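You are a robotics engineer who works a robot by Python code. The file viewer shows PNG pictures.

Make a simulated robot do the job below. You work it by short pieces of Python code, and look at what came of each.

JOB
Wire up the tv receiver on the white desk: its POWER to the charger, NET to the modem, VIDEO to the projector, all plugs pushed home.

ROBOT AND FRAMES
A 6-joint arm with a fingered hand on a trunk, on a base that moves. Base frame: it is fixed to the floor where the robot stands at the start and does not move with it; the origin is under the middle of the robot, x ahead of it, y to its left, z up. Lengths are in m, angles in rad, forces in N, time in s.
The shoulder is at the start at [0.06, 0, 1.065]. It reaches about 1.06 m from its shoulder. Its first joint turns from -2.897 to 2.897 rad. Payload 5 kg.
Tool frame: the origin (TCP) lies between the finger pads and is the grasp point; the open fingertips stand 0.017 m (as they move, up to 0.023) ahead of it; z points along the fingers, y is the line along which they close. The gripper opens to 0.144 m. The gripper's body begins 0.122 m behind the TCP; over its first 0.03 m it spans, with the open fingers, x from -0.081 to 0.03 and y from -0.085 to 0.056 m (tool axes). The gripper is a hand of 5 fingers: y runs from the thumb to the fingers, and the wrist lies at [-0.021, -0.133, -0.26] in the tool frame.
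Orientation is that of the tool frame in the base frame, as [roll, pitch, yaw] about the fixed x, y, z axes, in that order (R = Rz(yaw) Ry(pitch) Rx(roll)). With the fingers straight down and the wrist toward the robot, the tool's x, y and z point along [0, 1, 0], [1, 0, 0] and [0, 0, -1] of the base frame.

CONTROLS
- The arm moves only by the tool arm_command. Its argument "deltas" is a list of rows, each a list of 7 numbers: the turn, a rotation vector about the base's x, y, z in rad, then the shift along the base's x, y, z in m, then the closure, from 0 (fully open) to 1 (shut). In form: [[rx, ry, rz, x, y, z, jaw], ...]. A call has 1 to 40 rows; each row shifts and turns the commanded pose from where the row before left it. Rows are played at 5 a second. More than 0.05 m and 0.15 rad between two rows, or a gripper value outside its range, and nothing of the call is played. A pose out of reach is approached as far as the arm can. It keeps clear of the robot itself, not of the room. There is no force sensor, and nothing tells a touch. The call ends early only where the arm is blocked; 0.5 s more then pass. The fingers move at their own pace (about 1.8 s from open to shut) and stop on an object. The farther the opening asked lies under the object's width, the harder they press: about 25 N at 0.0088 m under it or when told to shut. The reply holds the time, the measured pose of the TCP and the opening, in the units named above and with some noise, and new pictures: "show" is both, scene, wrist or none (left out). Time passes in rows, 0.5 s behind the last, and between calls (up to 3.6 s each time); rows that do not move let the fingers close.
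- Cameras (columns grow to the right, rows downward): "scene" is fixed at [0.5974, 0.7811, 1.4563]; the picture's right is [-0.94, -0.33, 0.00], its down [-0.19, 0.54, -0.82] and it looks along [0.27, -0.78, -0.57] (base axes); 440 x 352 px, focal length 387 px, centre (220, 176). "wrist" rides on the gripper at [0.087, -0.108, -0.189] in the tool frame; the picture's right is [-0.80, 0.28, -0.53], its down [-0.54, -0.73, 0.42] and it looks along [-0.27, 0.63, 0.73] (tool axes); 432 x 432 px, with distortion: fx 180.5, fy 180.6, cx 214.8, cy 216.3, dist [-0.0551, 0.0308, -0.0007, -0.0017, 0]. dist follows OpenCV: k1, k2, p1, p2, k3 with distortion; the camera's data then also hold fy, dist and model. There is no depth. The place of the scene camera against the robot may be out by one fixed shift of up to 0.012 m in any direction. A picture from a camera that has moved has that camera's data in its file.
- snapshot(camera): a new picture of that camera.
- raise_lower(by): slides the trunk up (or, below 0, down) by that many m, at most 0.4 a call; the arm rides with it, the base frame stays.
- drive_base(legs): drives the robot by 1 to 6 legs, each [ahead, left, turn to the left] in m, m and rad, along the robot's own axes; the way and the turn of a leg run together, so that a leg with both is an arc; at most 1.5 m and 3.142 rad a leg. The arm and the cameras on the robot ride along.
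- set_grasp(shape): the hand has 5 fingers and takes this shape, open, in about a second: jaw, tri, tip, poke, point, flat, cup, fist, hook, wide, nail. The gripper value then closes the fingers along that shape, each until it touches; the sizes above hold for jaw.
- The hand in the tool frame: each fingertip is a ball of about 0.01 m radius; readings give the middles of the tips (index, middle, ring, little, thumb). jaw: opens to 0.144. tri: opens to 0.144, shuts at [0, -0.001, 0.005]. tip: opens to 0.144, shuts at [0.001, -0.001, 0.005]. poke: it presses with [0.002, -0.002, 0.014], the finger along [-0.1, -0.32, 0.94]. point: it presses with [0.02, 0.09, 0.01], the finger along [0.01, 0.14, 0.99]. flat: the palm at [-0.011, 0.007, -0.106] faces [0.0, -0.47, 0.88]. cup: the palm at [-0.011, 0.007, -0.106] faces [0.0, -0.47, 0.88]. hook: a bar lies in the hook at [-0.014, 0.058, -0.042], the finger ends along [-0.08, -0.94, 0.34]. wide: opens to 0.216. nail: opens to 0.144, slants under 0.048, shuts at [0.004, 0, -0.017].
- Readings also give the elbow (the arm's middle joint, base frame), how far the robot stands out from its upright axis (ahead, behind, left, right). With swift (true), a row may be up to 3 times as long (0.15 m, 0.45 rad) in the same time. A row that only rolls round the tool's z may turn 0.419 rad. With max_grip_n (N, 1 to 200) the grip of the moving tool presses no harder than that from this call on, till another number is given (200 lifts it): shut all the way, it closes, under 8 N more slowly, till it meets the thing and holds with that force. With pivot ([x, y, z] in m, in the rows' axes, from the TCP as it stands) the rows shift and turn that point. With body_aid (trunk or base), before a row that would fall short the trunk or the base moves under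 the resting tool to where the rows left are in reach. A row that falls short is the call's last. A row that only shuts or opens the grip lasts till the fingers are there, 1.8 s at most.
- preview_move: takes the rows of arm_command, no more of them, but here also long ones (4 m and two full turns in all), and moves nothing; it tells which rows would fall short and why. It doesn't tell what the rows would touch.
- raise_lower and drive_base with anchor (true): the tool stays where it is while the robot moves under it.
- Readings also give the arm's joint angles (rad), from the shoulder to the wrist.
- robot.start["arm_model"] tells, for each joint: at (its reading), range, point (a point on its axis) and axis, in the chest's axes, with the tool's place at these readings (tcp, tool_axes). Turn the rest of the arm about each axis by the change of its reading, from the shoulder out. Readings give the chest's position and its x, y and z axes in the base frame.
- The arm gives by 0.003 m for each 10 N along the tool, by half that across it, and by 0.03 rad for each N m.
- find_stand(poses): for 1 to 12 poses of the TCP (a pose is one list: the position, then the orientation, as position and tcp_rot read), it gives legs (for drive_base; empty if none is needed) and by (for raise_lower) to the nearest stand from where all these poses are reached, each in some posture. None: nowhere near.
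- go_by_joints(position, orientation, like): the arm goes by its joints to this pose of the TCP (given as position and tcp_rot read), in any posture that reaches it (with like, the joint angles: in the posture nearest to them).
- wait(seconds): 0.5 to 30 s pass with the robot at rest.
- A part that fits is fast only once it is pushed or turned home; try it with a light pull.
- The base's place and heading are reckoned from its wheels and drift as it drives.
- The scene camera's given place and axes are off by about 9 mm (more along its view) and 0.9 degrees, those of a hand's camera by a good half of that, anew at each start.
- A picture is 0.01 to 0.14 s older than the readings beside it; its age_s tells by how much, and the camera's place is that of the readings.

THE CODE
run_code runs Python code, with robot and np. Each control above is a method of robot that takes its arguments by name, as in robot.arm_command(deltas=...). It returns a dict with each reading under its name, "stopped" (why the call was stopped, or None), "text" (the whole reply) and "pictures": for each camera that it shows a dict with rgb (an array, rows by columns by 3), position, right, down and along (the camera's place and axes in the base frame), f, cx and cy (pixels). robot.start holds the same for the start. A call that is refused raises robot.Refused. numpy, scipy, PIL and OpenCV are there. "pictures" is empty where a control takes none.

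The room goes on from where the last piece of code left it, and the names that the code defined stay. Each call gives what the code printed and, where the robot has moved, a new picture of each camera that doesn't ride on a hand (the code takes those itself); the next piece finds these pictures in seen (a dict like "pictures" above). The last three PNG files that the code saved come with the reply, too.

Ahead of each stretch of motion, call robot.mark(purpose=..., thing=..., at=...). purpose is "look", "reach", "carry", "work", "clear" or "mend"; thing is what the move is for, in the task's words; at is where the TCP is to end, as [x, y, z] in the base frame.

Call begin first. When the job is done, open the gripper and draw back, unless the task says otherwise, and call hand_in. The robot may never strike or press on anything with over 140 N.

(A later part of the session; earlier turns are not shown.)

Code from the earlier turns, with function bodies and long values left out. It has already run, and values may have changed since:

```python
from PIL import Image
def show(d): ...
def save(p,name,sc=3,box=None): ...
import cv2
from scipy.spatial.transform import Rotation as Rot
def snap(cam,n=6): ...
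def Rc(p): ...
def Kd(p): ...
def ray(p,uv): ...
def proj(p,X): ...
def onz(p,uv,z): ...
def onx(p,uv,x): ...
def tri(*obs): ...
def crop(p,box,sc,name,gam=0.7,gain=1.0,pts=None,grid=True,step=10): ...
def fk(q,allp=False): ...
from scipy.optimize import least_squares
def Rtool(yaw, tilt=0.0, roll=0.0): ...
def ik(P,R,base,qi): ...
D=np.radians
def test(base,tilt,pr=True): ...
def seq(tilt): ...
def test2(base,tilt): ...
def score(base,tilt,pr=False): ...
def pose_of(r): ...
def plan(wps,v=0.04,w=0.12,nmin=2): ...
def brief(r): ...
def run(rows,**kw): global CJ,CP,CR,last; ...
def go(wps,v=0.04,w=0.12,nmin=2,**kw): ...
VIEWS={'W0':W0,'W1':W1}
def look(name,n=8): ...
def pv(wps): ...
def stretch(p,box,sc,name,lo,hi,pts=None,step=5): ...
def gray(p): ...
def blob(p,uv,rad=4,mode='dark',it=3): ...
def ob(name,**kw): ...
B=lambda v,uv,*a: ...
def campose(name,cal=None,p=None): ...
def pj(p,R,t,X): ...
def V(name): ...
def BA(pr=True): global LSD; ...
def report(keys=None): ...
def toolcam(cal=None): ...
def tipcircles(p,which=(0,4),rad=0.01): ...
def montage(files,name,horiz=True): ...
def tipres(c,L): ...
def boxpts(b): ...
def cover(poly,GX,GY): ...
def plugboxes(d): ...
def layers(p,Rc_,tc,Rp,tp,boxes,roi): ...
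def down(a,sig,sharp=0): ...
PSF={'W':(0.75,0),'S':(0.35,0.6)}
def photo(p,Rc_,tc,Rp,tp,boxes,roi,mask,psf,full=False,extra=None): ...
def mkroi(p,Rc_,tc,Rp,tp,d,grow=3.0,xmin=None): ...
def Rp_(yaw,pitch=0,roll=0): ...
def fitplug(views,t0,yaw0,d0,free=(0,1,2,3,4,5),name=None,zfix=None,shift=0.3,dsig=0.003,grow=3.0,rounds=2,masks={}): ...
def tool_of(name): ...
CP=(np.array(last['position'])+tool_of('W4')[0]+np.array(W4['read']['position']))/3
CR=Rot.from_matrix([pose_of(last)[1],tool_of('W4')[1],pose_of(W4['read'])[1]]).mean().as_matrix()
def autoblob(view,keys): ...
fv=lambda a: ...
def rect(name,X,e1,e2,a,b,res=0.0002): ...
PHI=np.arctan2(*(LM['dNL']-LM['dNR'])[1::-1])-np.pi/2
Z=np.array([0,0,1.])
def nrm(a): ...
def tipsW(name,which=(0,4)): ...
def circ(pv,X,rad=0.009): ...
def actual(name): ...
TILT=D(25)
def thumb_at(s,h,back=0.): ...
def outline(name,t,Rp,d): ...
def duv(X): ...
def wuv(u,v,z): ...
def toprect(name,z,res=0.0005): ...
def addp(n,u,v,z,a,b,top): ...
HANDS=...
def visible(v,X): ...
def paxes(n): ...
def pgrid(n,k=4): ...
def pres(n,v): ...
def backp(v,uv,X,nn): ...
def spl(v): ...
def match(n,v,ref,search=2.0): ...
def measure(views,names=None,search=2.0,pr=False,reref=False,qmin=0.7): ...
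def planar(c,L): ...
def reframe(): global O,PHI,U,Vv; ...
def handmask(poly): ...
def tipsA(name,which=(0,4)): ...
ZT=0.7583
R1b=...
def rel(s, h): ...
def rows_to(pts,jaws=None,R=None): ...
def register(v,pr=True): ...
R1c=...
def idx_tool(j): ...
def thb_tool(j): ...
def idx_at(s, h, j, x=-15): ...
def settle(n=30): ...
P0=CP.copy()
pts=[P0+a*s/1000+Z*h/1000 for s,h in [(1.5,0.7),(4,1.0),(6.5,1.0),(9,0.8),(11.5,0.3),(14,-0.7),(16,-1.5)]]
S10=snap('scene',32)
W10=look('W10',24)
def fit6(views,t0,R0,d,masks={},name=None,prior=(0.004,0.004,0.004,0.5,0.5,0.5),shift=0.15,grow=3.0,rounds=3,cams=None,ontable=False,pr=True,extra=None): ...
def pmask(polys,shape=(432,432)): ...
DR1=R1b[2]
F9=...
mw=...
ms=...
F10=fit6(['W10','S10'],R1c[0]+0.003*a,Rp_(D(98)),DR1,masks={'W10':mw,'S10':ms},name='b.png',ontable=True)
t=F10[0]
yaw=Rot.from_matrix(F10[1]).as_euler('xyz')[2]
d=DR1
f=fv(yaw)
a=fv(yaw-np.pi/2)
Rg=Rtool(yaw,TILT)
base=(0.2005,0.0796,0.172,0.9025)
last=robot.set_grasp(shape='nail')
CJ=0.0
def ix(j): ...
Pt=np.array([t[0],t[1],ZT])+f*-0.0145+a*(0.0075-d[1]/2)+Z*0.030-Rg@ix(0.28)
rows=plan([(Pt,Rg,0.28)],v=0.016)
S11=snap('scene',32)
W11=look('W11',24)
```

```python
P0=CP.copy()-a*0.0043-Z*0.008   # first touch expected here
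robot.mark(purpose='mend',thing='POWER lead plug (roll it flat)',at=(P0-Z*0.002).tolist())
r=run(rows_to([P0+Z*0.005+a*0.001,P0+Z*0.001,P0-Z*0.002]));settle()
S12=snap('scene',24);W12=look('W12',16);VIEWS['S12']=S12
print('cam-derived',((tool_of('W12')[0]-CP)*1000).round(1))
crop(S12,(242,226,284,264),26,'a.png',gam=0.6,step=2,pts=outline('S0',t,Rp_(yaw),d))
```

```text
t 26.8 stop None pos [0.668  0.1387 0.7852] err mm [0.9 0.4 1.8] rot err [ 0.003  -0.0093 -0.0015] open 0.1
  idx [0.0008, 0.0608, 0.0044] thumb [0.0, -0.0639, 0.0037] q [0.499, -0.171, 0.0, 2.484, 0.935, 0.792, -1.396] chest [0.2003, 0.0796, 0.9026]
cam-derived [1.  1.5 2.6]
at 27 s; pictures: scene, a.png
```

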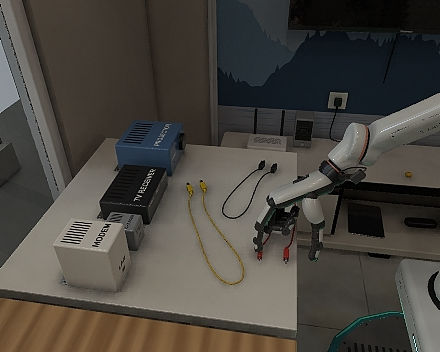

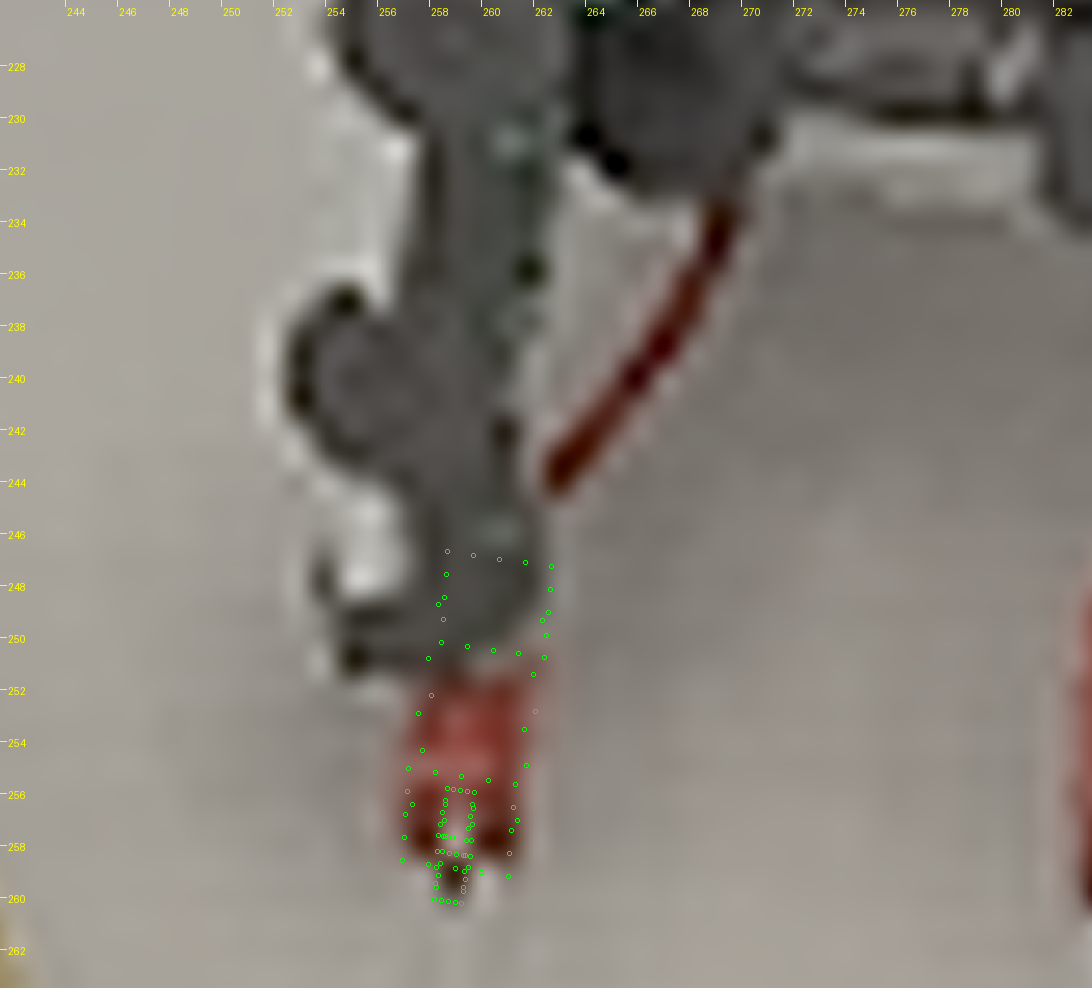

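```python
pts=[P0+a*s/1000+Z*h/1000 for s,h in [(1.5,-1.9),(4,-1.6),(7,-1.6),(9,-1.7)]]
robot.mark(purpose='work',thing='POWER lead plug (roll it flat)',at=pts[-1].tolist())
r=run(rows_to(pts));settle()
S13=snap('scene',24);W13=look('W13',16);VIEWS['S13']=S13
print('cam-derived',((tool_of('W13')[0]-CP)*1000).round(1))
crop(S13,(242,226,284,264),26,'a.png',gam=0.6,step=2)
crop(W13,(190,195,255,260),14,'b.png',gam=0.6,step=5)
```

```text
t 28.1 stop None pos [0.6765 0.1404 0.785 ] err mm [0.5 0.9 1.3] rot err [ 0.0015 -0.0058  0.0012] open 0.1046
  idx [-0.0005, 0.0623, 0.0061] thumb [0.0, -0.0639, 0.0037] q [0.487, -0.147, 0.0, 2.459, 0.935, 0.785, -1.384] chest [0.2005, 0.0796, 0.9025]
cam-derived [1.  0.  1.3]
at 28 s; pictures: scene, a.png, b.png
```

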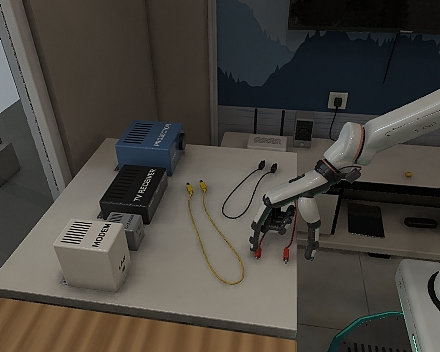

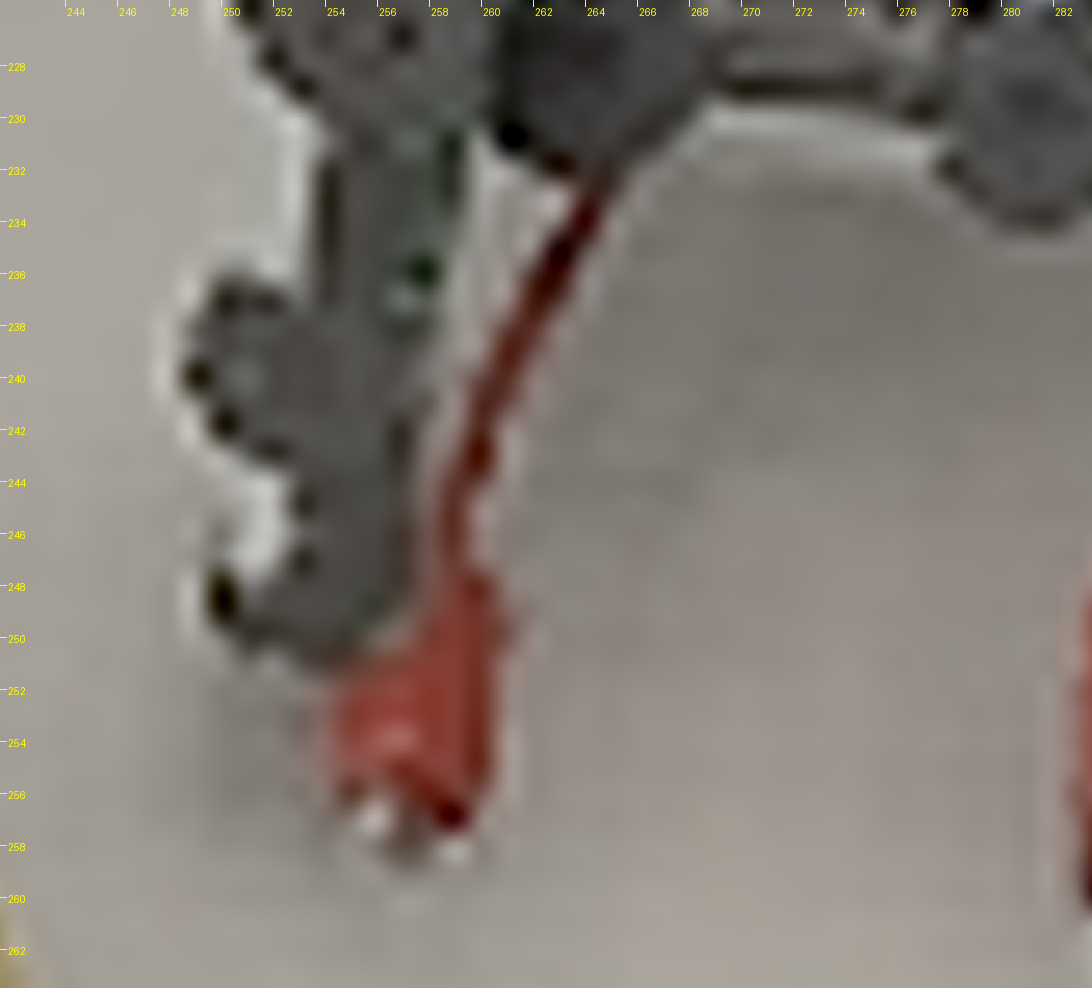

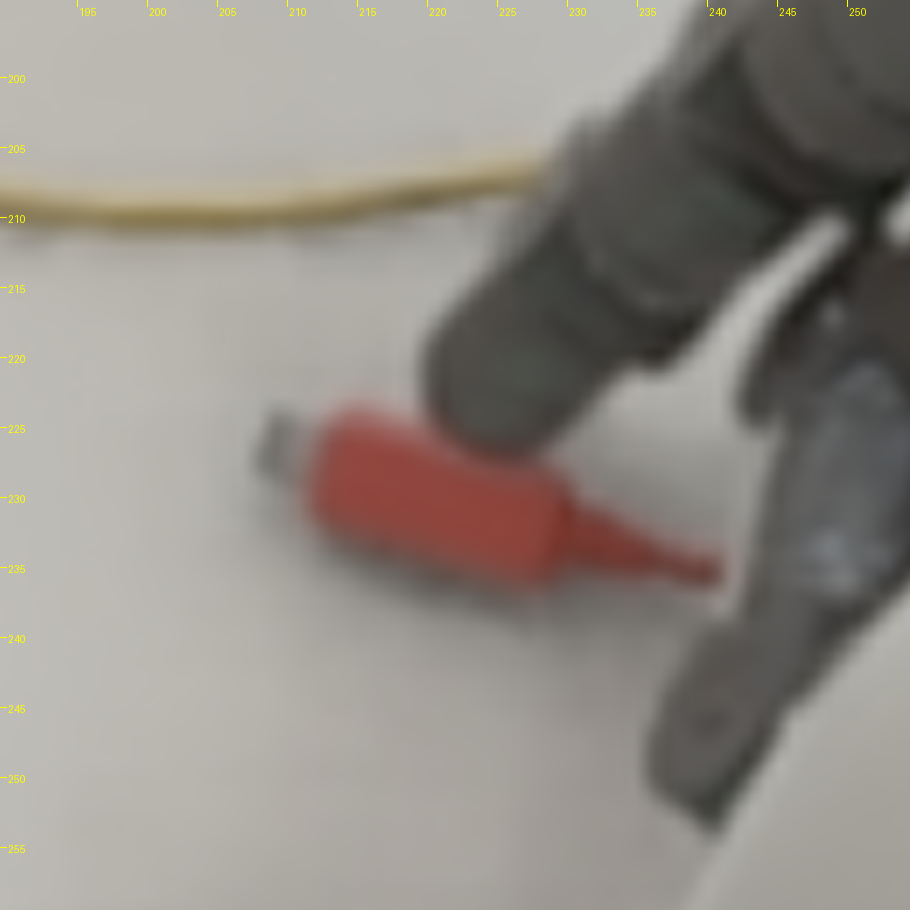

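```python
pts=[P0+a*s/1000+Z*h/1000 for s,h in [(10.5,-2.0),(12.5,-2.7),(14.5,-3.6),(16.5,-4.8),(18,-5.6)]]
robot.mark(purpose='work',thing='POWER lead plug (roll it flat)',at=pts[-1].tolist())
r=run(rows_to(pts));settle()
S14=snap('scene',24);W14=look('W14',16);VIEWS['S14']=S14
print('cam-derived',((tool_of('W14')[0]-CP)*1000).round(1))
crop(S14,(236,226,278,264),26,'a.png',gam=0.6,step=2)
crop(W14,(190,195,255,260),14,'b.png',gam=0.6,step=5)
```

```text
t 29.4 stop None pos [0.684  0.1412 0.7803] err mm [-0.9  0.5  0.5] rot err [0.0016 0.0008 0.0002] open 0.0982
  idx [0.0003, 0.0599, 0.0047] thumb [0.0, -0.0639, 0.0037] q [0.471, -0.113, 0.0, 2.44, 0.953, 0.766, -1.382] chest [0.2007, 0.0796, 0.9025]
cam-derived [-0.8  0.6  1. ]
at 29 s; pictures: scene, a.png, b.png
```

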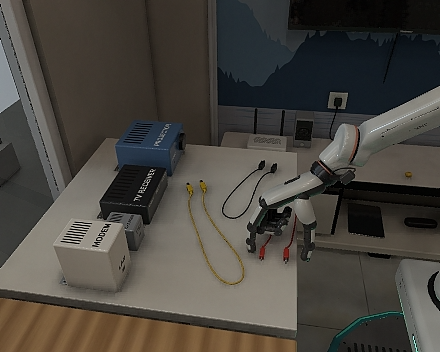

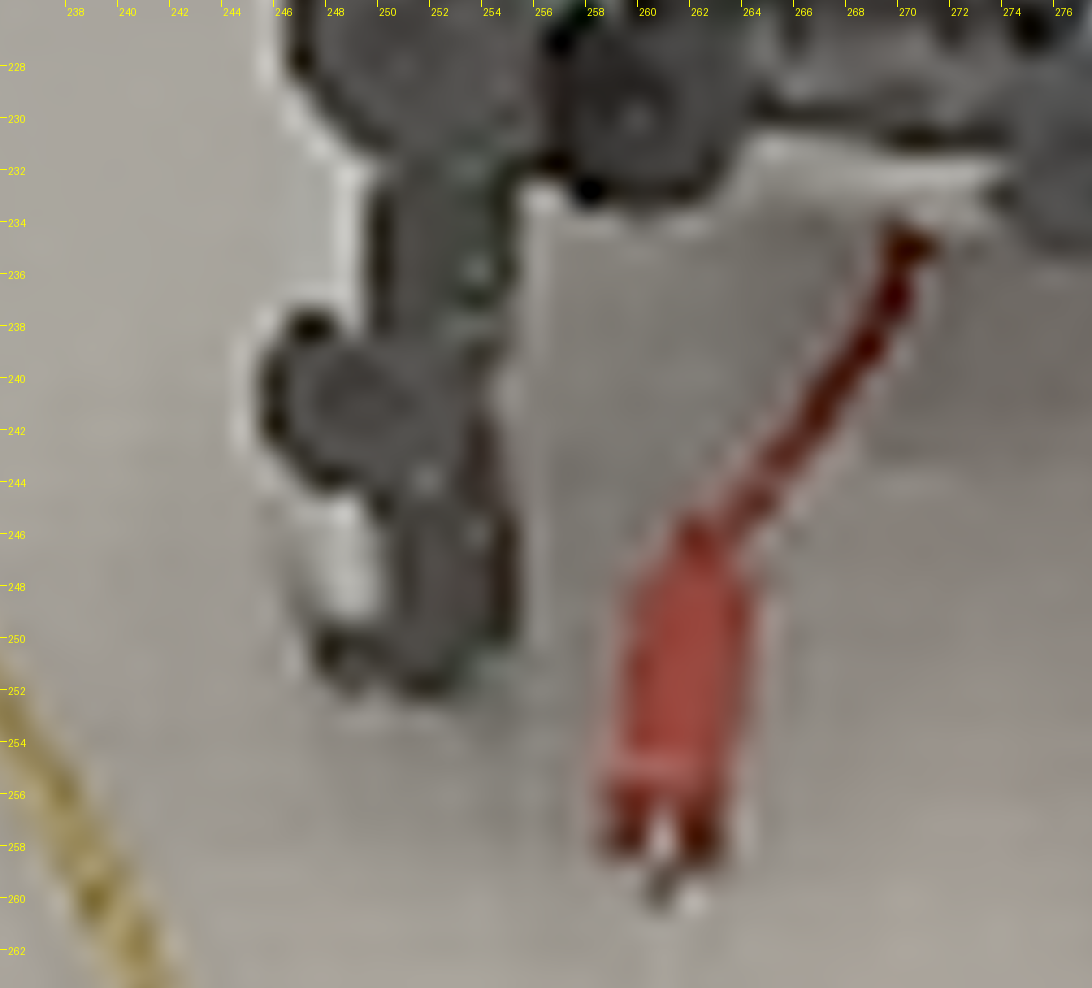

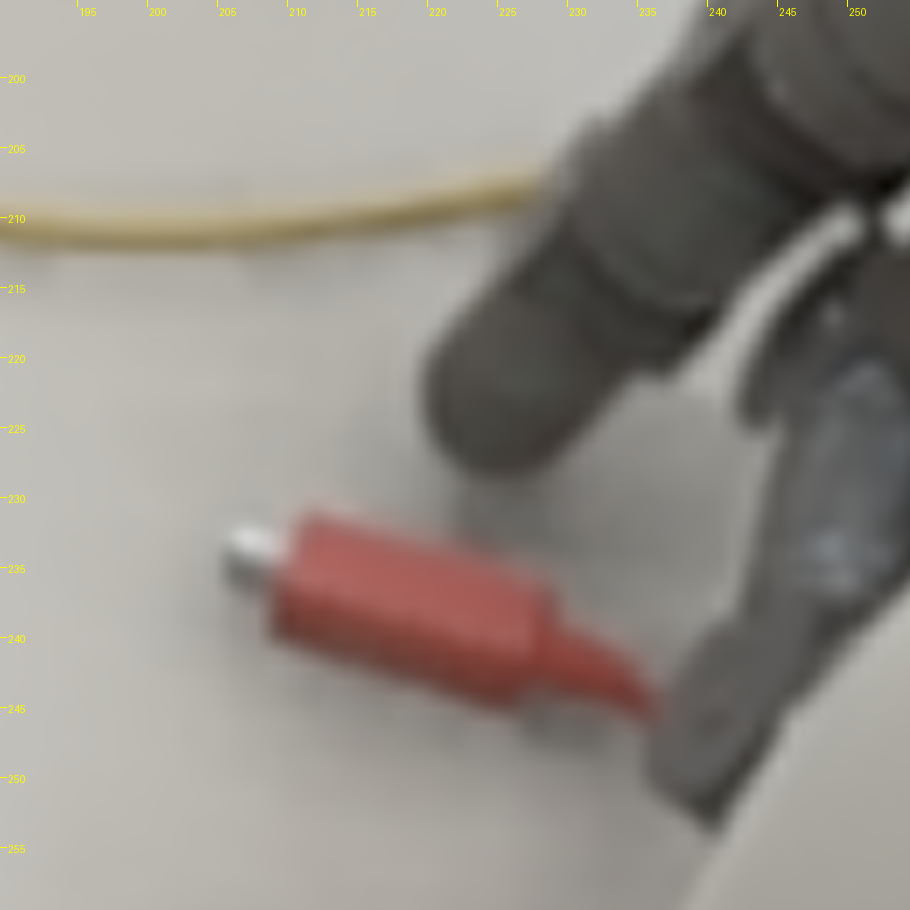

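```python
HANDS['W14']=HANDS['W0'];register('W14')
mw=pmask([[(218,215),(219,226),(224,230),(231,228),(245,215)],[(234,244),(240,236),(250,236),(250,256),(236,256)]])
F14=fit6(['W14','S14'],t-a*0.005,Rp_(D(95)),DR1,masks={'W14':mw},name='a.png',ontable=True,shift=0.3)
def yawof(R): return Rot.from_matrix(R).as_euler('xyz')[2]
RI,RT=0.0086,0.0095
def balls(j):
    g=(1-j)*0.144
    return np.array([0.0005,0.0012+g/2+RI,0.0078]),np.array([0.0,0.0012-g/2-RT,0.0083])
def handpose(pivot,yaw,tilt,x,h,rho,j):
    # index ball centre x mm outward of the pivot edge, h mm over the desk; rho lifts the index side
    R=Rtool(yaw,tilt,-D(rho));c=pivot+fv(yaw-np.pi/2)*x/1000+Z*h/1000
    return c-R@balls(j)[0],R
t=F14[0];yaw=yawof(F14[1]);f=fv(yaw);a=fv(yaw-np.pi/2)
piv=np.array([t[0],t[1],ZT])-f*0.017+a*DR1[1]/2
TILT=D(8);JR=0.912
P,R=handpose(piv,yaw,TILT,-1.7,20.6,14,JR)
print(P,[(P+R@b-piv)@np.c_[a,Z] for b in balls(JR)])
print(ik(P,R,base,last['joint angles']))
for n,v in (('pow',0.389),('usb',0.486),('net',0.331),('lan',0.596)):
    for tl in (8,15):print(n,tl,[np.round(x,2) for x in ik(wuv(0.378-0.017,v,0.80),Rtool(PHI,D(tl)),base,[0,0.8,0,1.3,-1.1,1.3,1.6])])
```

```text
W14 n 14 rms 0.048 dv [-0.1 -0.6 -0.3  0.5  0.4 -0.3] TCP [0.6848 0.1416 0.7805] vs cmd [-0.1  0.9  0.7] [0.0003 0.0007 0.0011]
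front [0.719  0.1631 0.7645] roll -2.1 pitch-up -1.6 yaw 97.6 shifts [[0.0, -0.14], [0.12, 0.13]] cost 299.0 sd mm [0.36 0.35 0.25] deg [0.5 0.7 0.4]
[0.70717403 0.14275457 0.78242348] [array([-0.0017,  0.0206]), array([-0.03142132,  0.01260763])]
(array([ 0.28640588, -0.2395118 ,  0.        ,  2.56563   ,  1.55738189,
        0.35445635, -1.82263637]), np.float64(0.009203755854211616))
pow 8 [array([-0.04,  0.8 ,  0.  ,  1.03, -1.12,  1.51,  1.4 ]), np.float64(0.0)]
pow 15 [array([-0.04,  0.7 ,  0.  ,  1.22, -1.11,  1.31,  1.62]), np.float64(0.0)]
usb 8 [array([-0.18,  0.84,  0.  ,  0.97, -1.17,  1.65,  1.43]), np.float64(0.0)]
usb 15 [array([-0.18,  0.73,  0.  ,  1.16, -1.15,  1.45,  1.67]), np.float64(0.0)]
net 8 [array([ 0.05,  0.8 ,  0.  ,  1.02, -1.1 ,  1.45,  1.35]), np.float64(0.0)]
net 15 [array([ 0.05,  0.7 ,  0.  ,  1.21, -1.08,  1.25,  1.57]), np.float64(0.0)]
lan 8 [array([-0.33,  0.96,  0.  ,  0.76, -1.24,  1.87,  1.4 ]), np.float64(0.0)]
lan 15 [array([-0.34,  0.83,  0.  ,  1.  , -1.2 ,  1.64,  1.66]), np.float64(0.0)]
at 29 s; pictures: a.png
```

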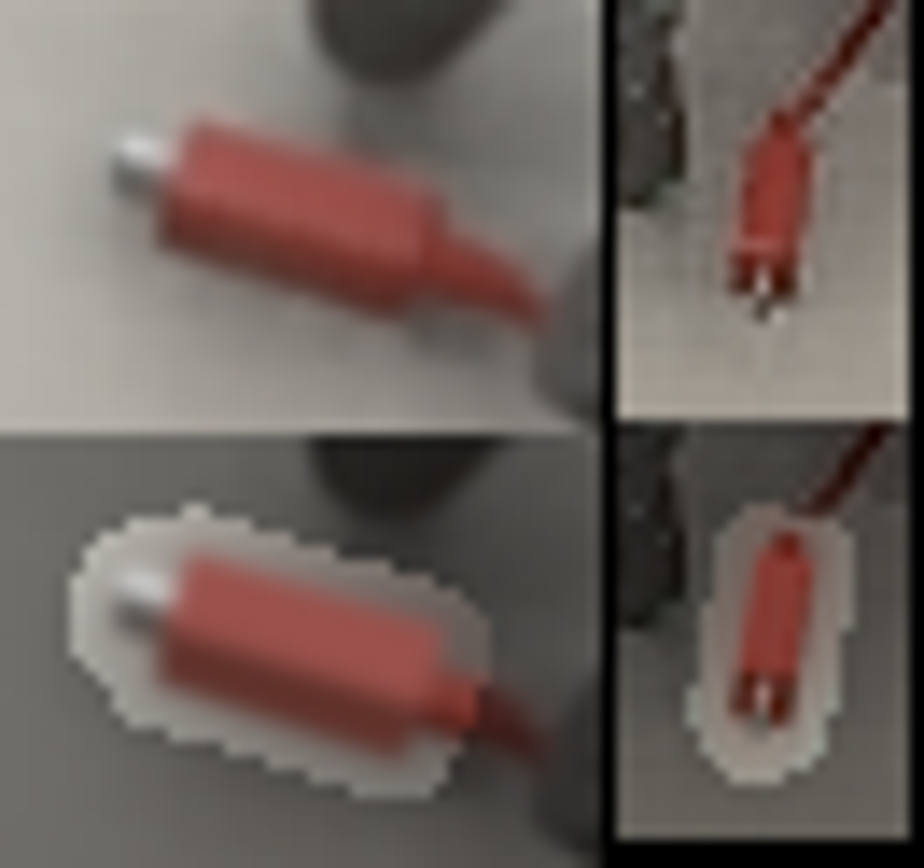

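```python
def handposeT(pivot,yaw,tilt,x,h,rho,j):
    # thumb ball centre x mm beyond the pivot edge (toward the thumb side), h mm over the desk; rho lifts the thumb side
    R=Rtool(yaw,tilt,D(rho));c=pivot+fv(yaw+np.pi/2)*x/1000+Z*h/1000
    return c-R@balls(j)[1],R
JR=0.92;l=fv(yaw+np.pi/2)
piv=np.array([t[0],t[1],ZT])-f*0.017+l*DR1[1]/2
PATH1=[(-1.7,21.5,16.5),(2.65,21.9,17),(7.4,21.8,17),(9.5,21.6,16.5),(14.3,19.7,13.5),(17.6,17.3,9.3),(20.3,14.3,4.2)]
for x,h,rho in PATH1:
    P,R=handposeT(piv,yaw,TILT,x,h,rho,JR);q,e=ik(P,R,base,[0.2,-0.1,0,2.3,0.4,0.5,-0.7])
    print(x,[((P+R@b-piv)@np.c_[l,Z]*1000).round(1) for b in balls(JR)],q.round(2),round(e,4))
OFF=np.array([0.0001,0.0005,0.0002])
Ph,Rh=handposeT(piv,yaw,TILT,-1.7,27.5,16.5,JR)
robot.mark(purpose='mend',thing='POWER lead plug (roll it into the pinch)',at=Ph.tolist())
r=go([(CP+Z*0.026+a*0.008,CR,CJ)],v=0.014)
last=robot.set_grasp(shape='tip');CJ=0.0
rows=plan([(Ph+Z*0.018-OFF,Rh,JR,0.006),(Ph-OFF,Rh,JR,0.005)],w=0.06);print(len(rows),np.array(rows)[:,6].round(2),robot.preview_move(deltas=rows)['text'].split('\n')[0])
```

```text
-1.7 [array([-30.3,  13.6]), array([-1.7, 21.5])] [ 0.19  0.06  0.    2.08  0.06  0.79 -0.47] 0.0
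2.65 [array([-25.8,  13.8]), array([ 2.6, 21.9])] [ 0.19  0.06  0.    2.08  0.05  0.8  -0.47] 0.0
7.4 [array([-21.1,  13.7]), array([ 7.4, 21.8])] [ 0.19  0.04  0.    2.1   0.05  0.8  -0.47] 0.0
9.5 [array([-19.1,  13.7]), array([ 9.5, 21.6])] [ 0.2   0.03  0.    2.11  0.06  0.78 -0.48] 0.0
14.3 [array([-14.6,  13.3]), array([14.3, 19.7])] [ 0.2  -0.01  0.    2.17  0.13  0.71 -0.51] 0.0
17.6 [array([-11.7,  13.1]), array([17.6, 17.3])] [ 0.21 -0.07  0.    2.25  0.23  0.61 -0.57] 0.0
20.3 [array([-9.3, 12.7]), array([20.3, 14.3])] [ 0.23 -0.12  0.    2.34  0.4   0.5  -0.69] 0.0
t 30.5 stop None pos [0.6929 0.1405 0.805 ] err mm [ 0.1 -1.2 -0.8] rot err [ 0.0006  0.0006 -0.0008] open 0.0995
  idx [-0.0001, 0.0601, 0.0045] thumb [0.0, -0.0639, 0.0037] q [0.463, -0.147, 0.0, 2.395, 0.859, 0.799, -1.274] chest [0.2006, 0.0796, 0.9025]
12 [0.1  0.3  0.48 0.63 0.76 0.85 0.91 0.92 0.92 0.92 0.92 0.92] every row is in reach
at 32 s; pictures: scene
```

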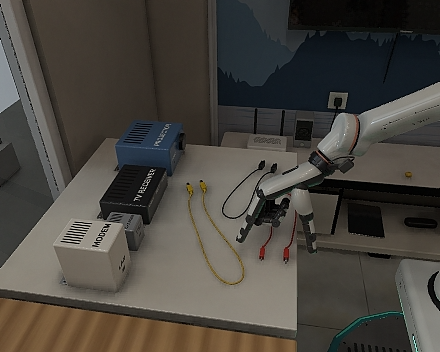

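```python
for rw in rows: rw[6]=JR
r=run(rows);settle()
S15=snap('scene',32);W15=look('W15',24);VIEWS['S15']=S15;register('W15')
P,R=actual('W15');print([((P+R@b-piv)@np.c_[l,Z,f]*1000).round(1) for b in balls(JR)])
Bw=np.array([P+R@b for b in balls(JR)])
crop(S15,(242,226,290,264),23,'a.png',gam=0.6,step=2,pts=np.vstack([circ(V('S0'),Bw,0.009),outline('S0',t,Rp_(yaw),DR1)]))
crop(W15,(185,228,245,295),15,'b.png',gam=0.6,step=5,pts=np.vstack([outline('W15',t,Rp_(yaw),DR1),circ(V('W15'),Bw,0.009)]))
```

```text
t 36.5 stop None pos [0.7345 0.1459 0.7896] err mm [ 0.7 -0.3  0.1] rot err [ 0.0012 -0.0009 -0.0061] open 0.0124
  idx [0.0024, 0.0101, 0.0033] thumb [0.0011, -0.0126, 0.002] q [0.192, 0.052, 0.0, 2.072, 0.049, 0.801, -0.466] chest [0.2009, 0.0797, 0.9025]
W15 n 12 rms 0.025 dv [ 1.5  0.8  1.9  0.5  0.8 -0.1] TCP [0.7344 0.1464 0.7897] vs cmd [0.6 0.1 0.2] [-0.0004  0.0016  0.0009]
[array([-30.7,  19.6,  -0. ]), array([-2.1, 27.5, -0.5])]
at 36 s; pictures: scene, a.png, b.png
```

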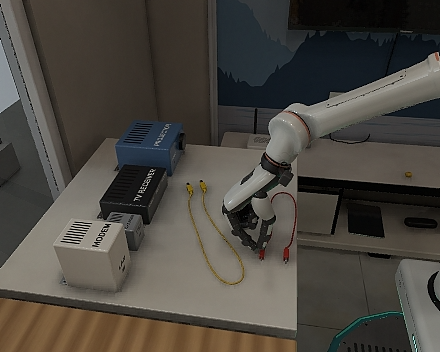

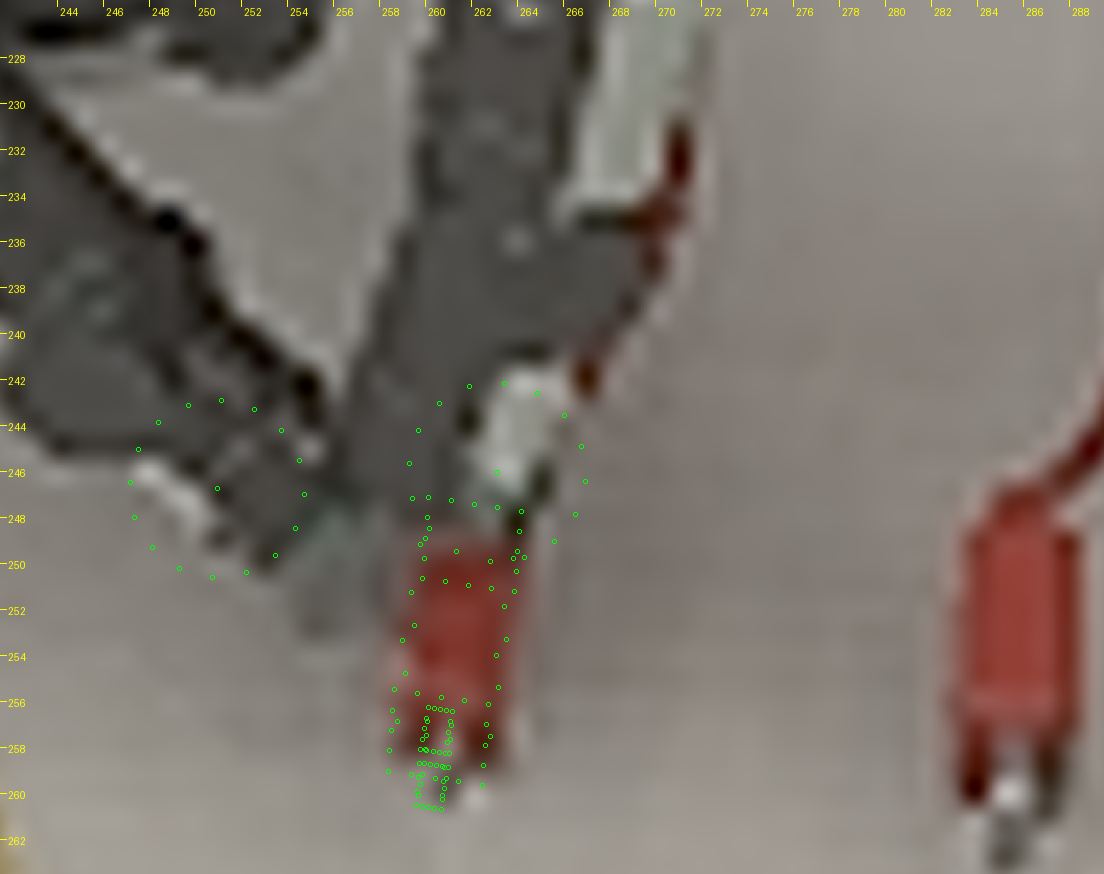

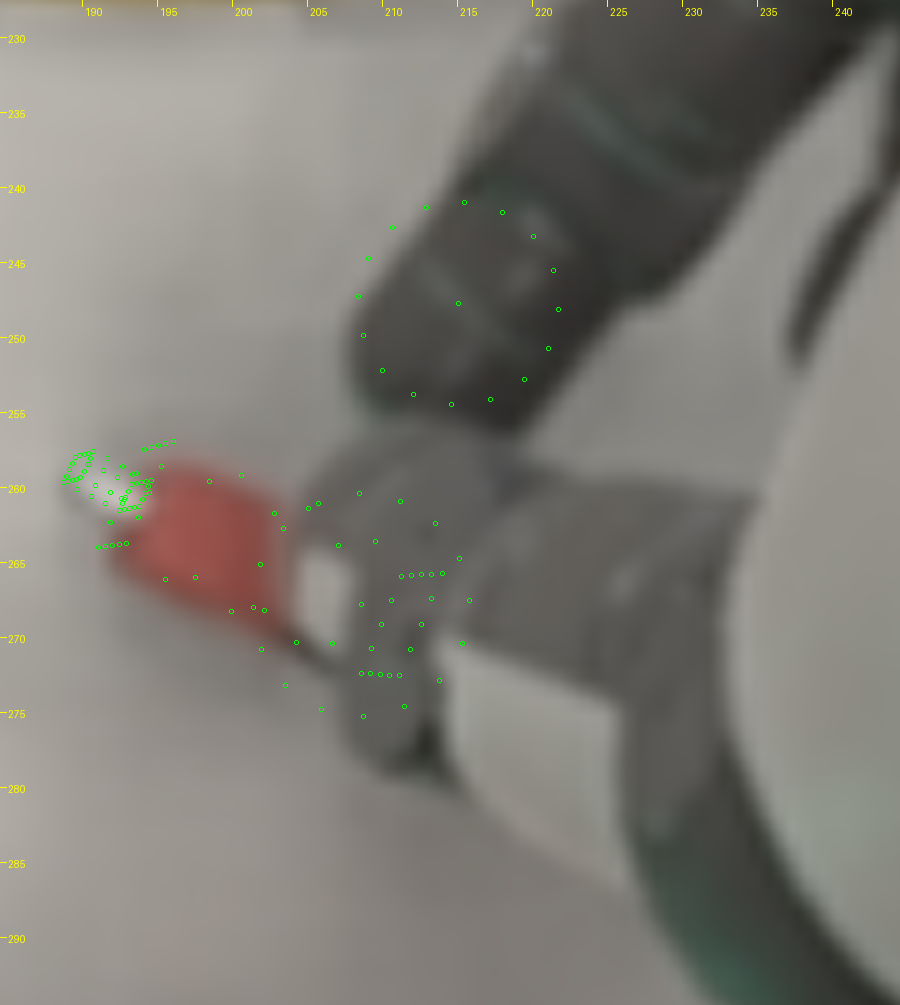

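```python
for i in range(2):
    r=robot.wait(seconds=0.5);last=r;brief(r)
settle();S15=snap('scene',32);W15=look('W15',24);VIEWS['S15']=S15
crop(S15,(242,226,290,264),23,'a.png',gam=0.6,step=2,pts=np.vstack([circ(V('S0'),Bw,0.009),outline('S0',t,Rp_(yaw),DR1)]))
```

```text
t 37.0 stop None pos [0.7342 0.146  0.7896] err mm [ 0.4 -0.2  0.1] rot err [-0.0007 -0.0011 -0.0051] open 0.0093
  idx [0.0011, 0.0151, 0.006] thumb [-0.0002, -0.0172, 0.0051] q [0.192, 0.052, 0.0, 2.073, 0.049, 0.801, -0.466] chest [0.2009, 0.0797, 0.9025]
t 37.5 stop None pos [0.7342 0.146  0.7896] err mm [ 0.4 -0.2  0.1] rot err [-0.0007 -0.0011 -0.0051] open 0.0094
  idx [0.002, 0.0162, 0.006] thumb [-0.0002, -0.0172, 0.0051] q [0.192, 0.052, 0.0, 2.073, 0.049, 0.801, -0.466] chest [0.2009, 0.0797, 0.9025]
at 37 s; pictures: scene, a.png
```

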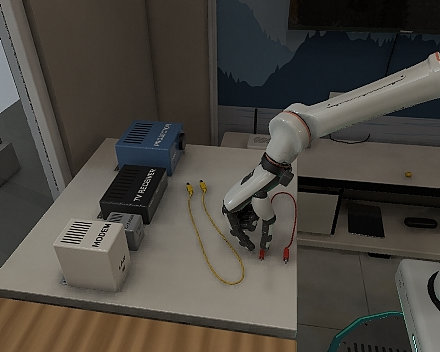

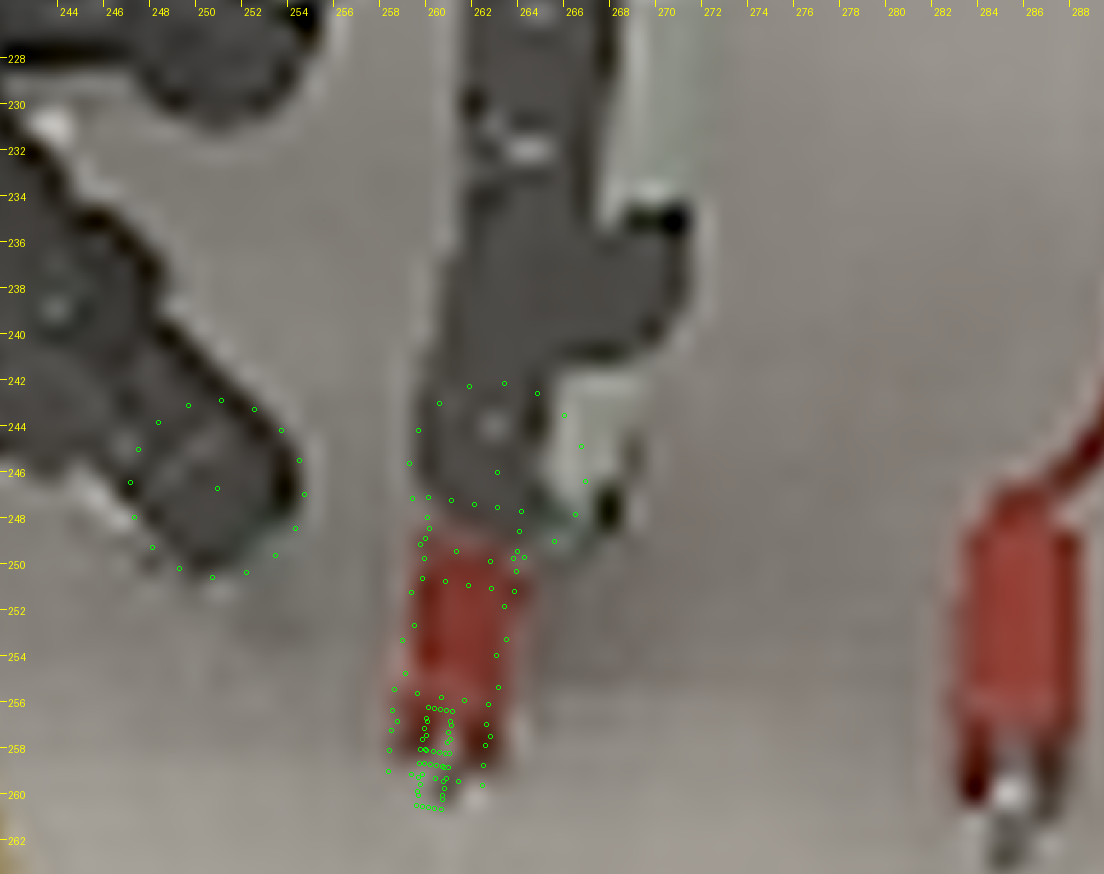

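```python
def rows_pose(poses,jaws=None):
    P0,R0=CP.copy(),CR.copy();rows=[]
    for i,(P,R) in enumerate(poses):
        rows.append([*Rot.from_matrix(R@R0.T).as_rotvec(),*(P-P0),CJ if jaws is None else jaws[i]]);P0,R0=P,R
    return rows
OFF=np.array([0.0005,0.0,0.0002])
def hp(x,h,rho):
    P,R=handposeT(piv,yaw,TILT,x,h,rho,JR);return P-OFF,R
robot.mark(purpose='mend',thing='POWER lead plug (roll it into the pinch)',at=hp(-1.7,19,13)[0].tolist())
r=run(rows_pose([hp(-1.7,25,15),hp(-1.7,21.5,13.5),hp(-1.7,19,13)]));settle()
S16=snap('scene',32);W16=look('W16',24);VIEWS['S16']=S16;register('W16')
P,R=actual('W16');print([((P+R@b-piv)@np.c_[l,Z,f]*1000).round(1) for b in balls(JR)])
Bw=np.array([P+R@b for b in balls(JR)])
crop(S16,(242,232,282,264),27,'a.png',gam=0.6,step=2,pts=np.vstack([circ(V('S0'),Bw,0.009)]))
crop(W16,(185,228,245,295),15,'b.png',gam=0.6,step=5)
```

```text
t 38.5 stop None pos [0.7342 0.1449 0.7835] err mm [ 1.  -1.8  1.6] rot err [ 0.0022 -0.0022 -0.0006] open 0.0099
  idx [0.002, 0.0162, 0.006] thumb [-0.0002, -0.0172, 0.0051] q [0.199, 0.017, 0.0, 2.142, 0.136, 0.698, -0.504] chest [0.2007, 0.0797, 0.9026]
W16 n 12 rms 0.04 dv [-0.3  1.2  1.  -0.3 -0.1 -0.4] TCP [0.733  0.1472 0.7839] vs cmd [-0.2  0.5  1.9] [ 0.001  -0.0003  0.0017]
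[array([-30.1,  14.6,   1. ]), array([-1.1, 20.7,  0.6])]
at 38 s; pictures: scene, a.png, b.png
```

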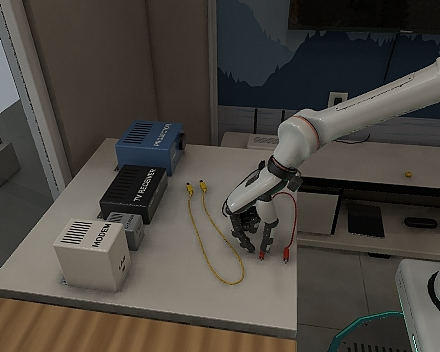

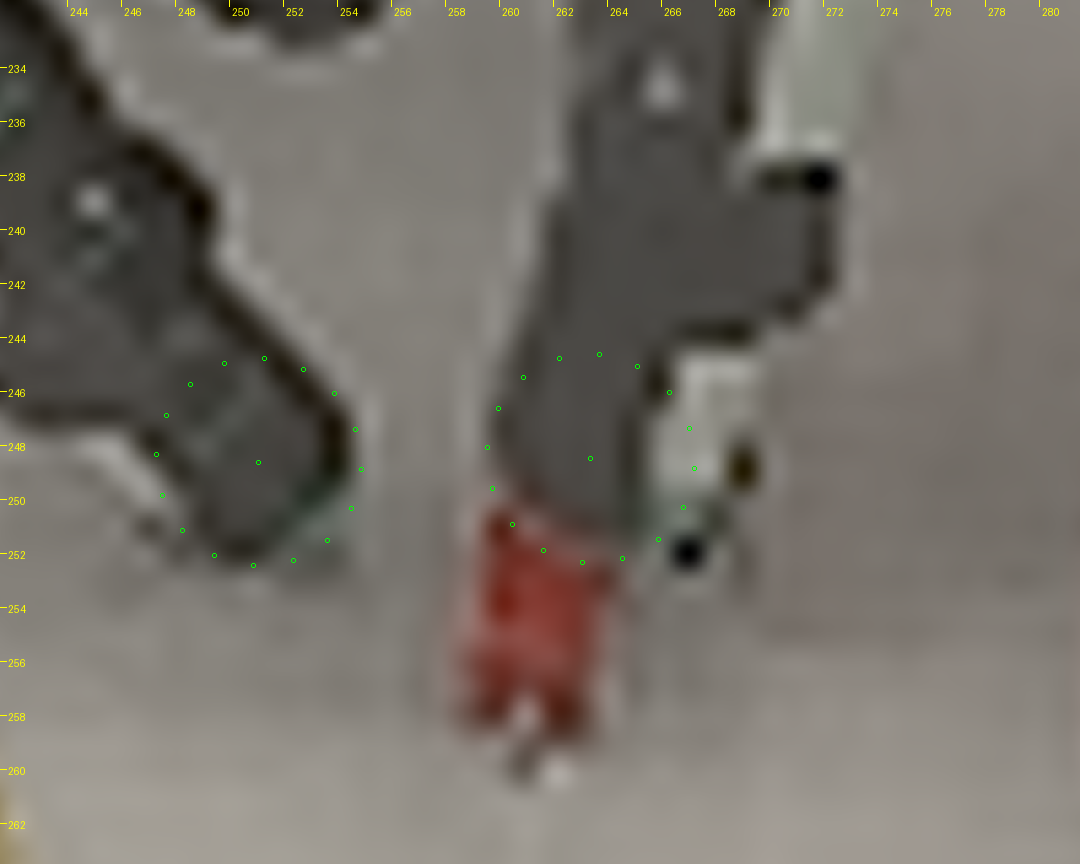

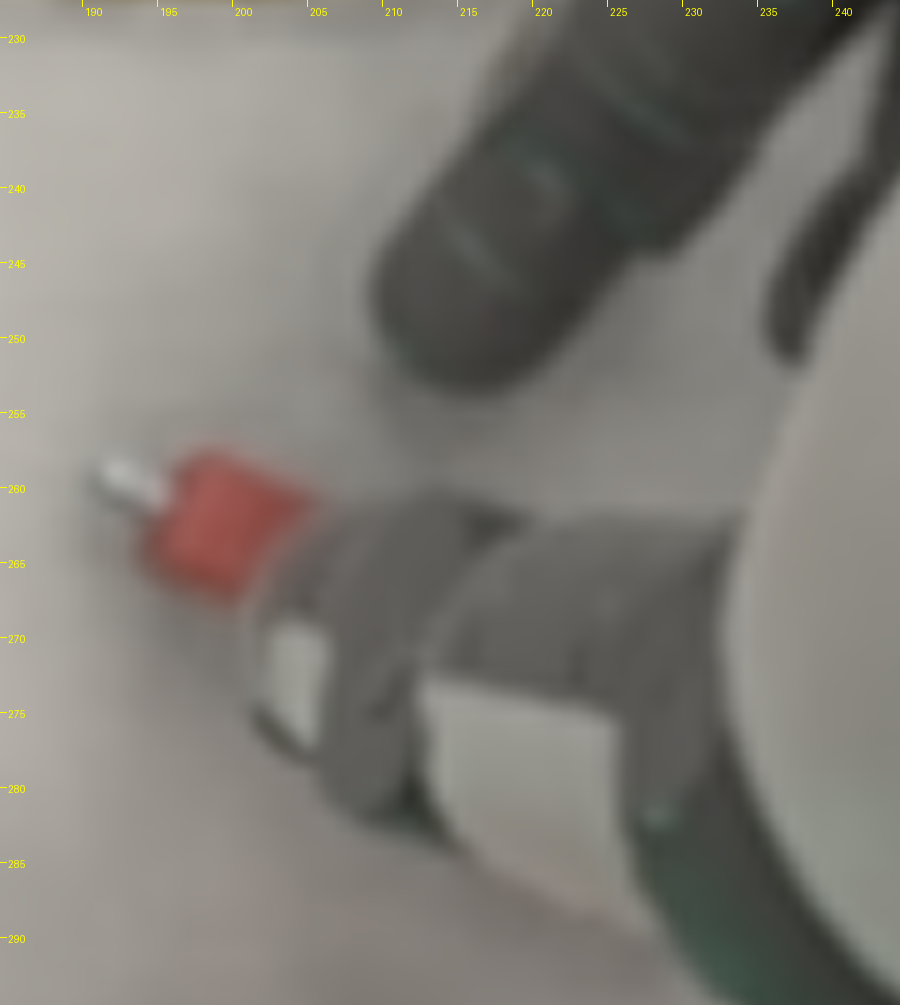

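```python
PTS=[(0,19.2,13.3),(2.5,19.3,13.7),(5,19.3,13.8),(7.5,19.1,13.6),(10,18.5,13),(12.3,17.7,11.8),(14,16.9,10.6)]
robot.mark(purpose='work',thing='POWER lead plug (roll it into the pinch)',at=hp(*PTS[-1])[0].tolist())
r=run(rows_pose([hp(*p) for p in PTS]));settle()
S17=snap('scene',32);W17=look('W17',24);VIEWS['S17']=S17;register('W17')
P,R=actual('W17');print([((P+R@b-piv)@np.c_[l,Z,f]*1000).round(1) for b in balls(JR)])
Bw=np.array([P+R@b for b in balls(JR)])
crop(S17,(248,232,288,264),27,'a.png',gam=0.6,step=2,pts=np.vstack([circ(V('S0'),Bw,0.009)]))
crop(W17,(185,228,245,295),15,'b.png',gam=0.6,step=5)
```

```text
t 40.4 stop None pos [0.7173 0.1447 0.7812] err mm [-0.1  0.1  0.7] rot err [ 0.0008 -0.0001  0.0019] open 0.0118
  idx [0.0016, 0.0145, 0.006] thumb [0.0012, -0.0167, 0.0043] q [0.209, -0.044, 0.0, 2.225, 0.202, 0.634, -0.548] chest [0.2008, 0.0797, 0.9025]
W17 n 13 rms 0.047 dv [-1.1  0.7  0.7 -0.3 -0.2  0.1] TCP [0.7176 0.1456 0.7809] vs cmd [0.2 1.  0.4] [0.0003 0.0005 0.0027]
[array([-15.1,  12.2,   1.5]), array([14.1, 17.1,  1. ])]
at 40 s; pictures: scene, a.png, b.png
```

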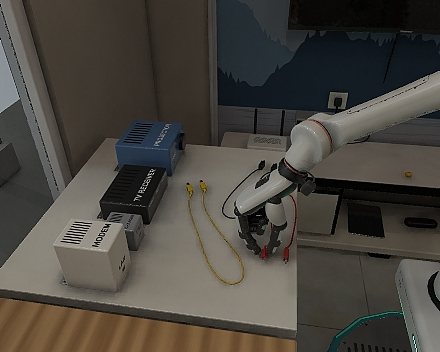

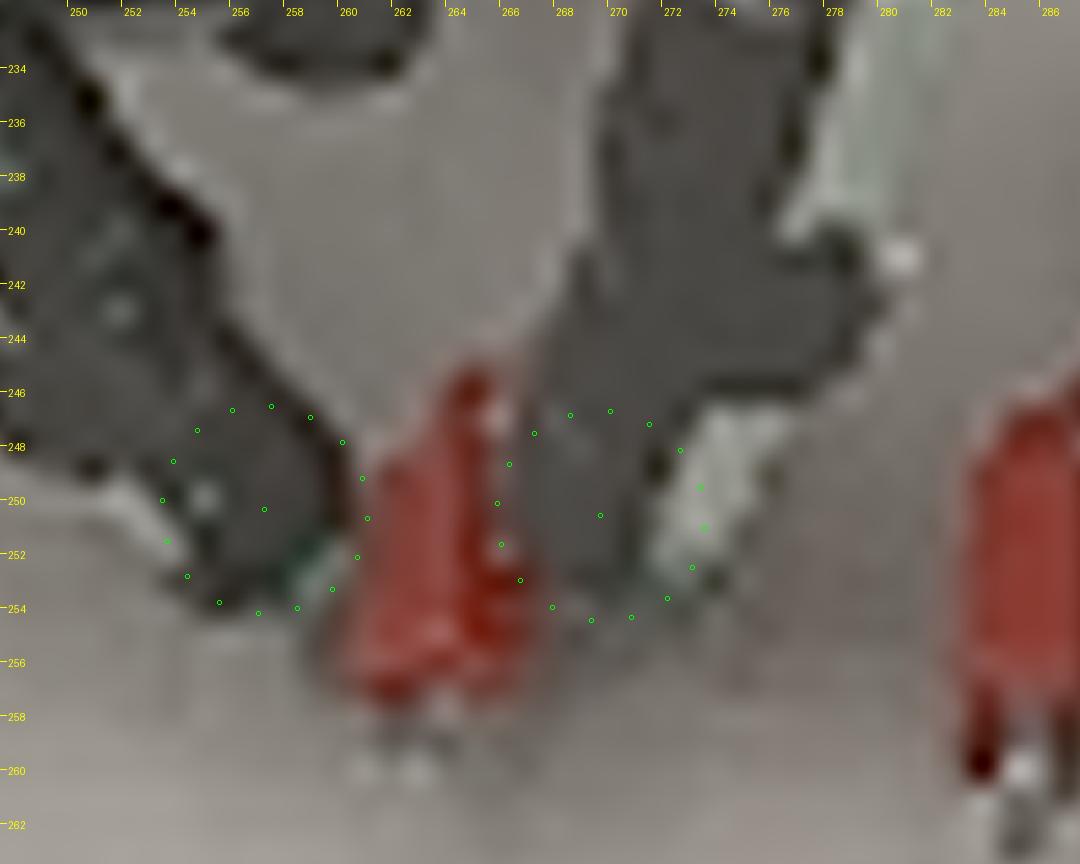

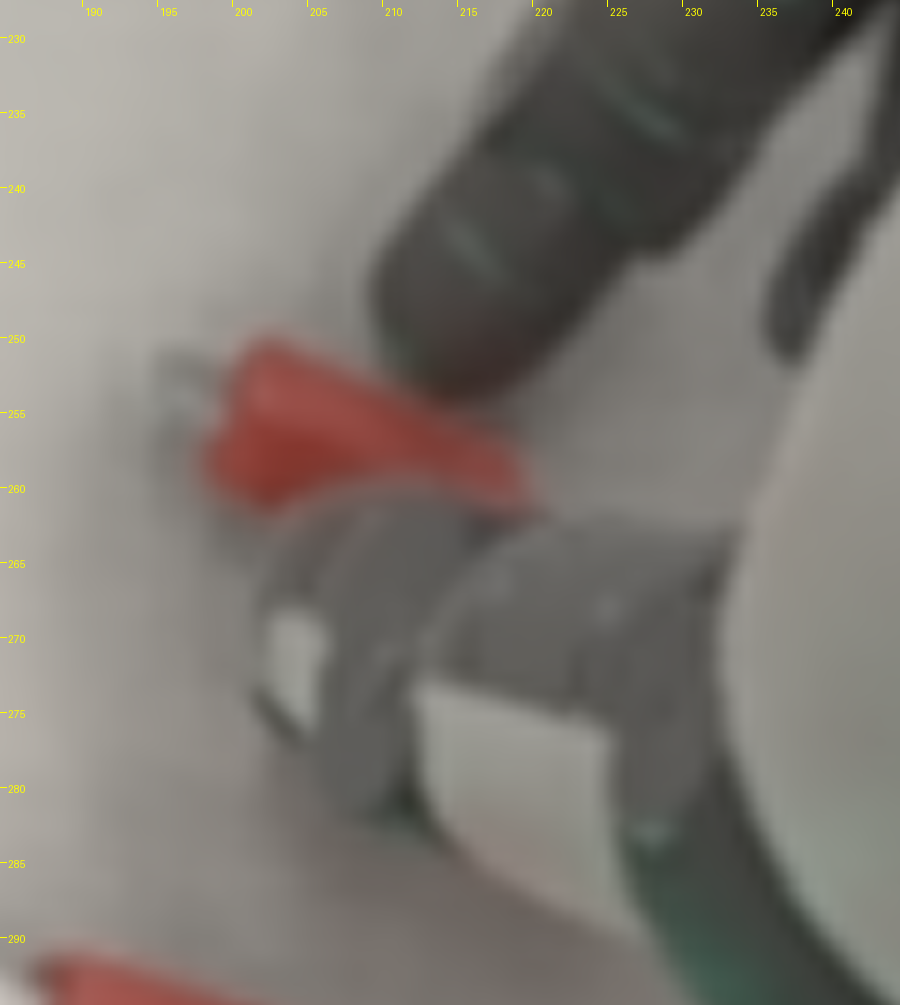

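```python
mw=pmask([[(208,240),(208,250),(212,255),(218,255),(230,243),(220,230)],[(200,270),(203,262),(209,259),(215,259),(222,261),(240,262),(240,300),(200,290)]])
ms=pmask([[(250,240),(250,256),(259,254),(261,251),(260,244)],[(266,244),(266,251),(268,255),(276,256),(276,240)]],(352,440))
for r0 in (-35,-55):
    F17=fit6(['W17','S17'],t+l*0.005+Z*0.0015,Rp_(yaw,0,D(r0)),DR1,masks={'W17':mw,'S17':ms},name='a.png',ontable=True,shift=0.3)
def section(F,d,xf=-0.017):
    c=np.array([[xf,y,z] for y,z in ((-d[1]/2,-d[2]/2),(d[1]/2,-d[2]/2),(d[1]/2,d[2]/2),(-d[1]/2,d[2]/2))])@F[1].T+F[0]
    return ((c-piv)@np.c_[l,Z]*1000).round(1)
print('B,pivot,Fp,T',section(F17,DR1).tolist())
```

```text
front [0.7127 0.1613 0.766 ] roll -35.3 pitch-up -4.1 yaw 96.8 shifts [[-0.03, -0.04], [0.1, -0.08]] cost 116.5 sd mm [0.44 0.34 0.49] deg [2.  1.8 0.8]
front [0.7127 0.1612 0.766 ] roll -37.5 pitch-up -2.9 yaw 97.0 shifts [[-0.07, -0.07], [0.1, -0.18]] cost 117.4 sd mm [0.42 0.36 0.45] deg [1.9 1.6 0.9]
B,pivot,Fp,T [[-5.7, 6.7], [2.0, 0.9], [9.3, 10.4], [1.6, 16.2]]
at 40 s; pictures: a.png
```

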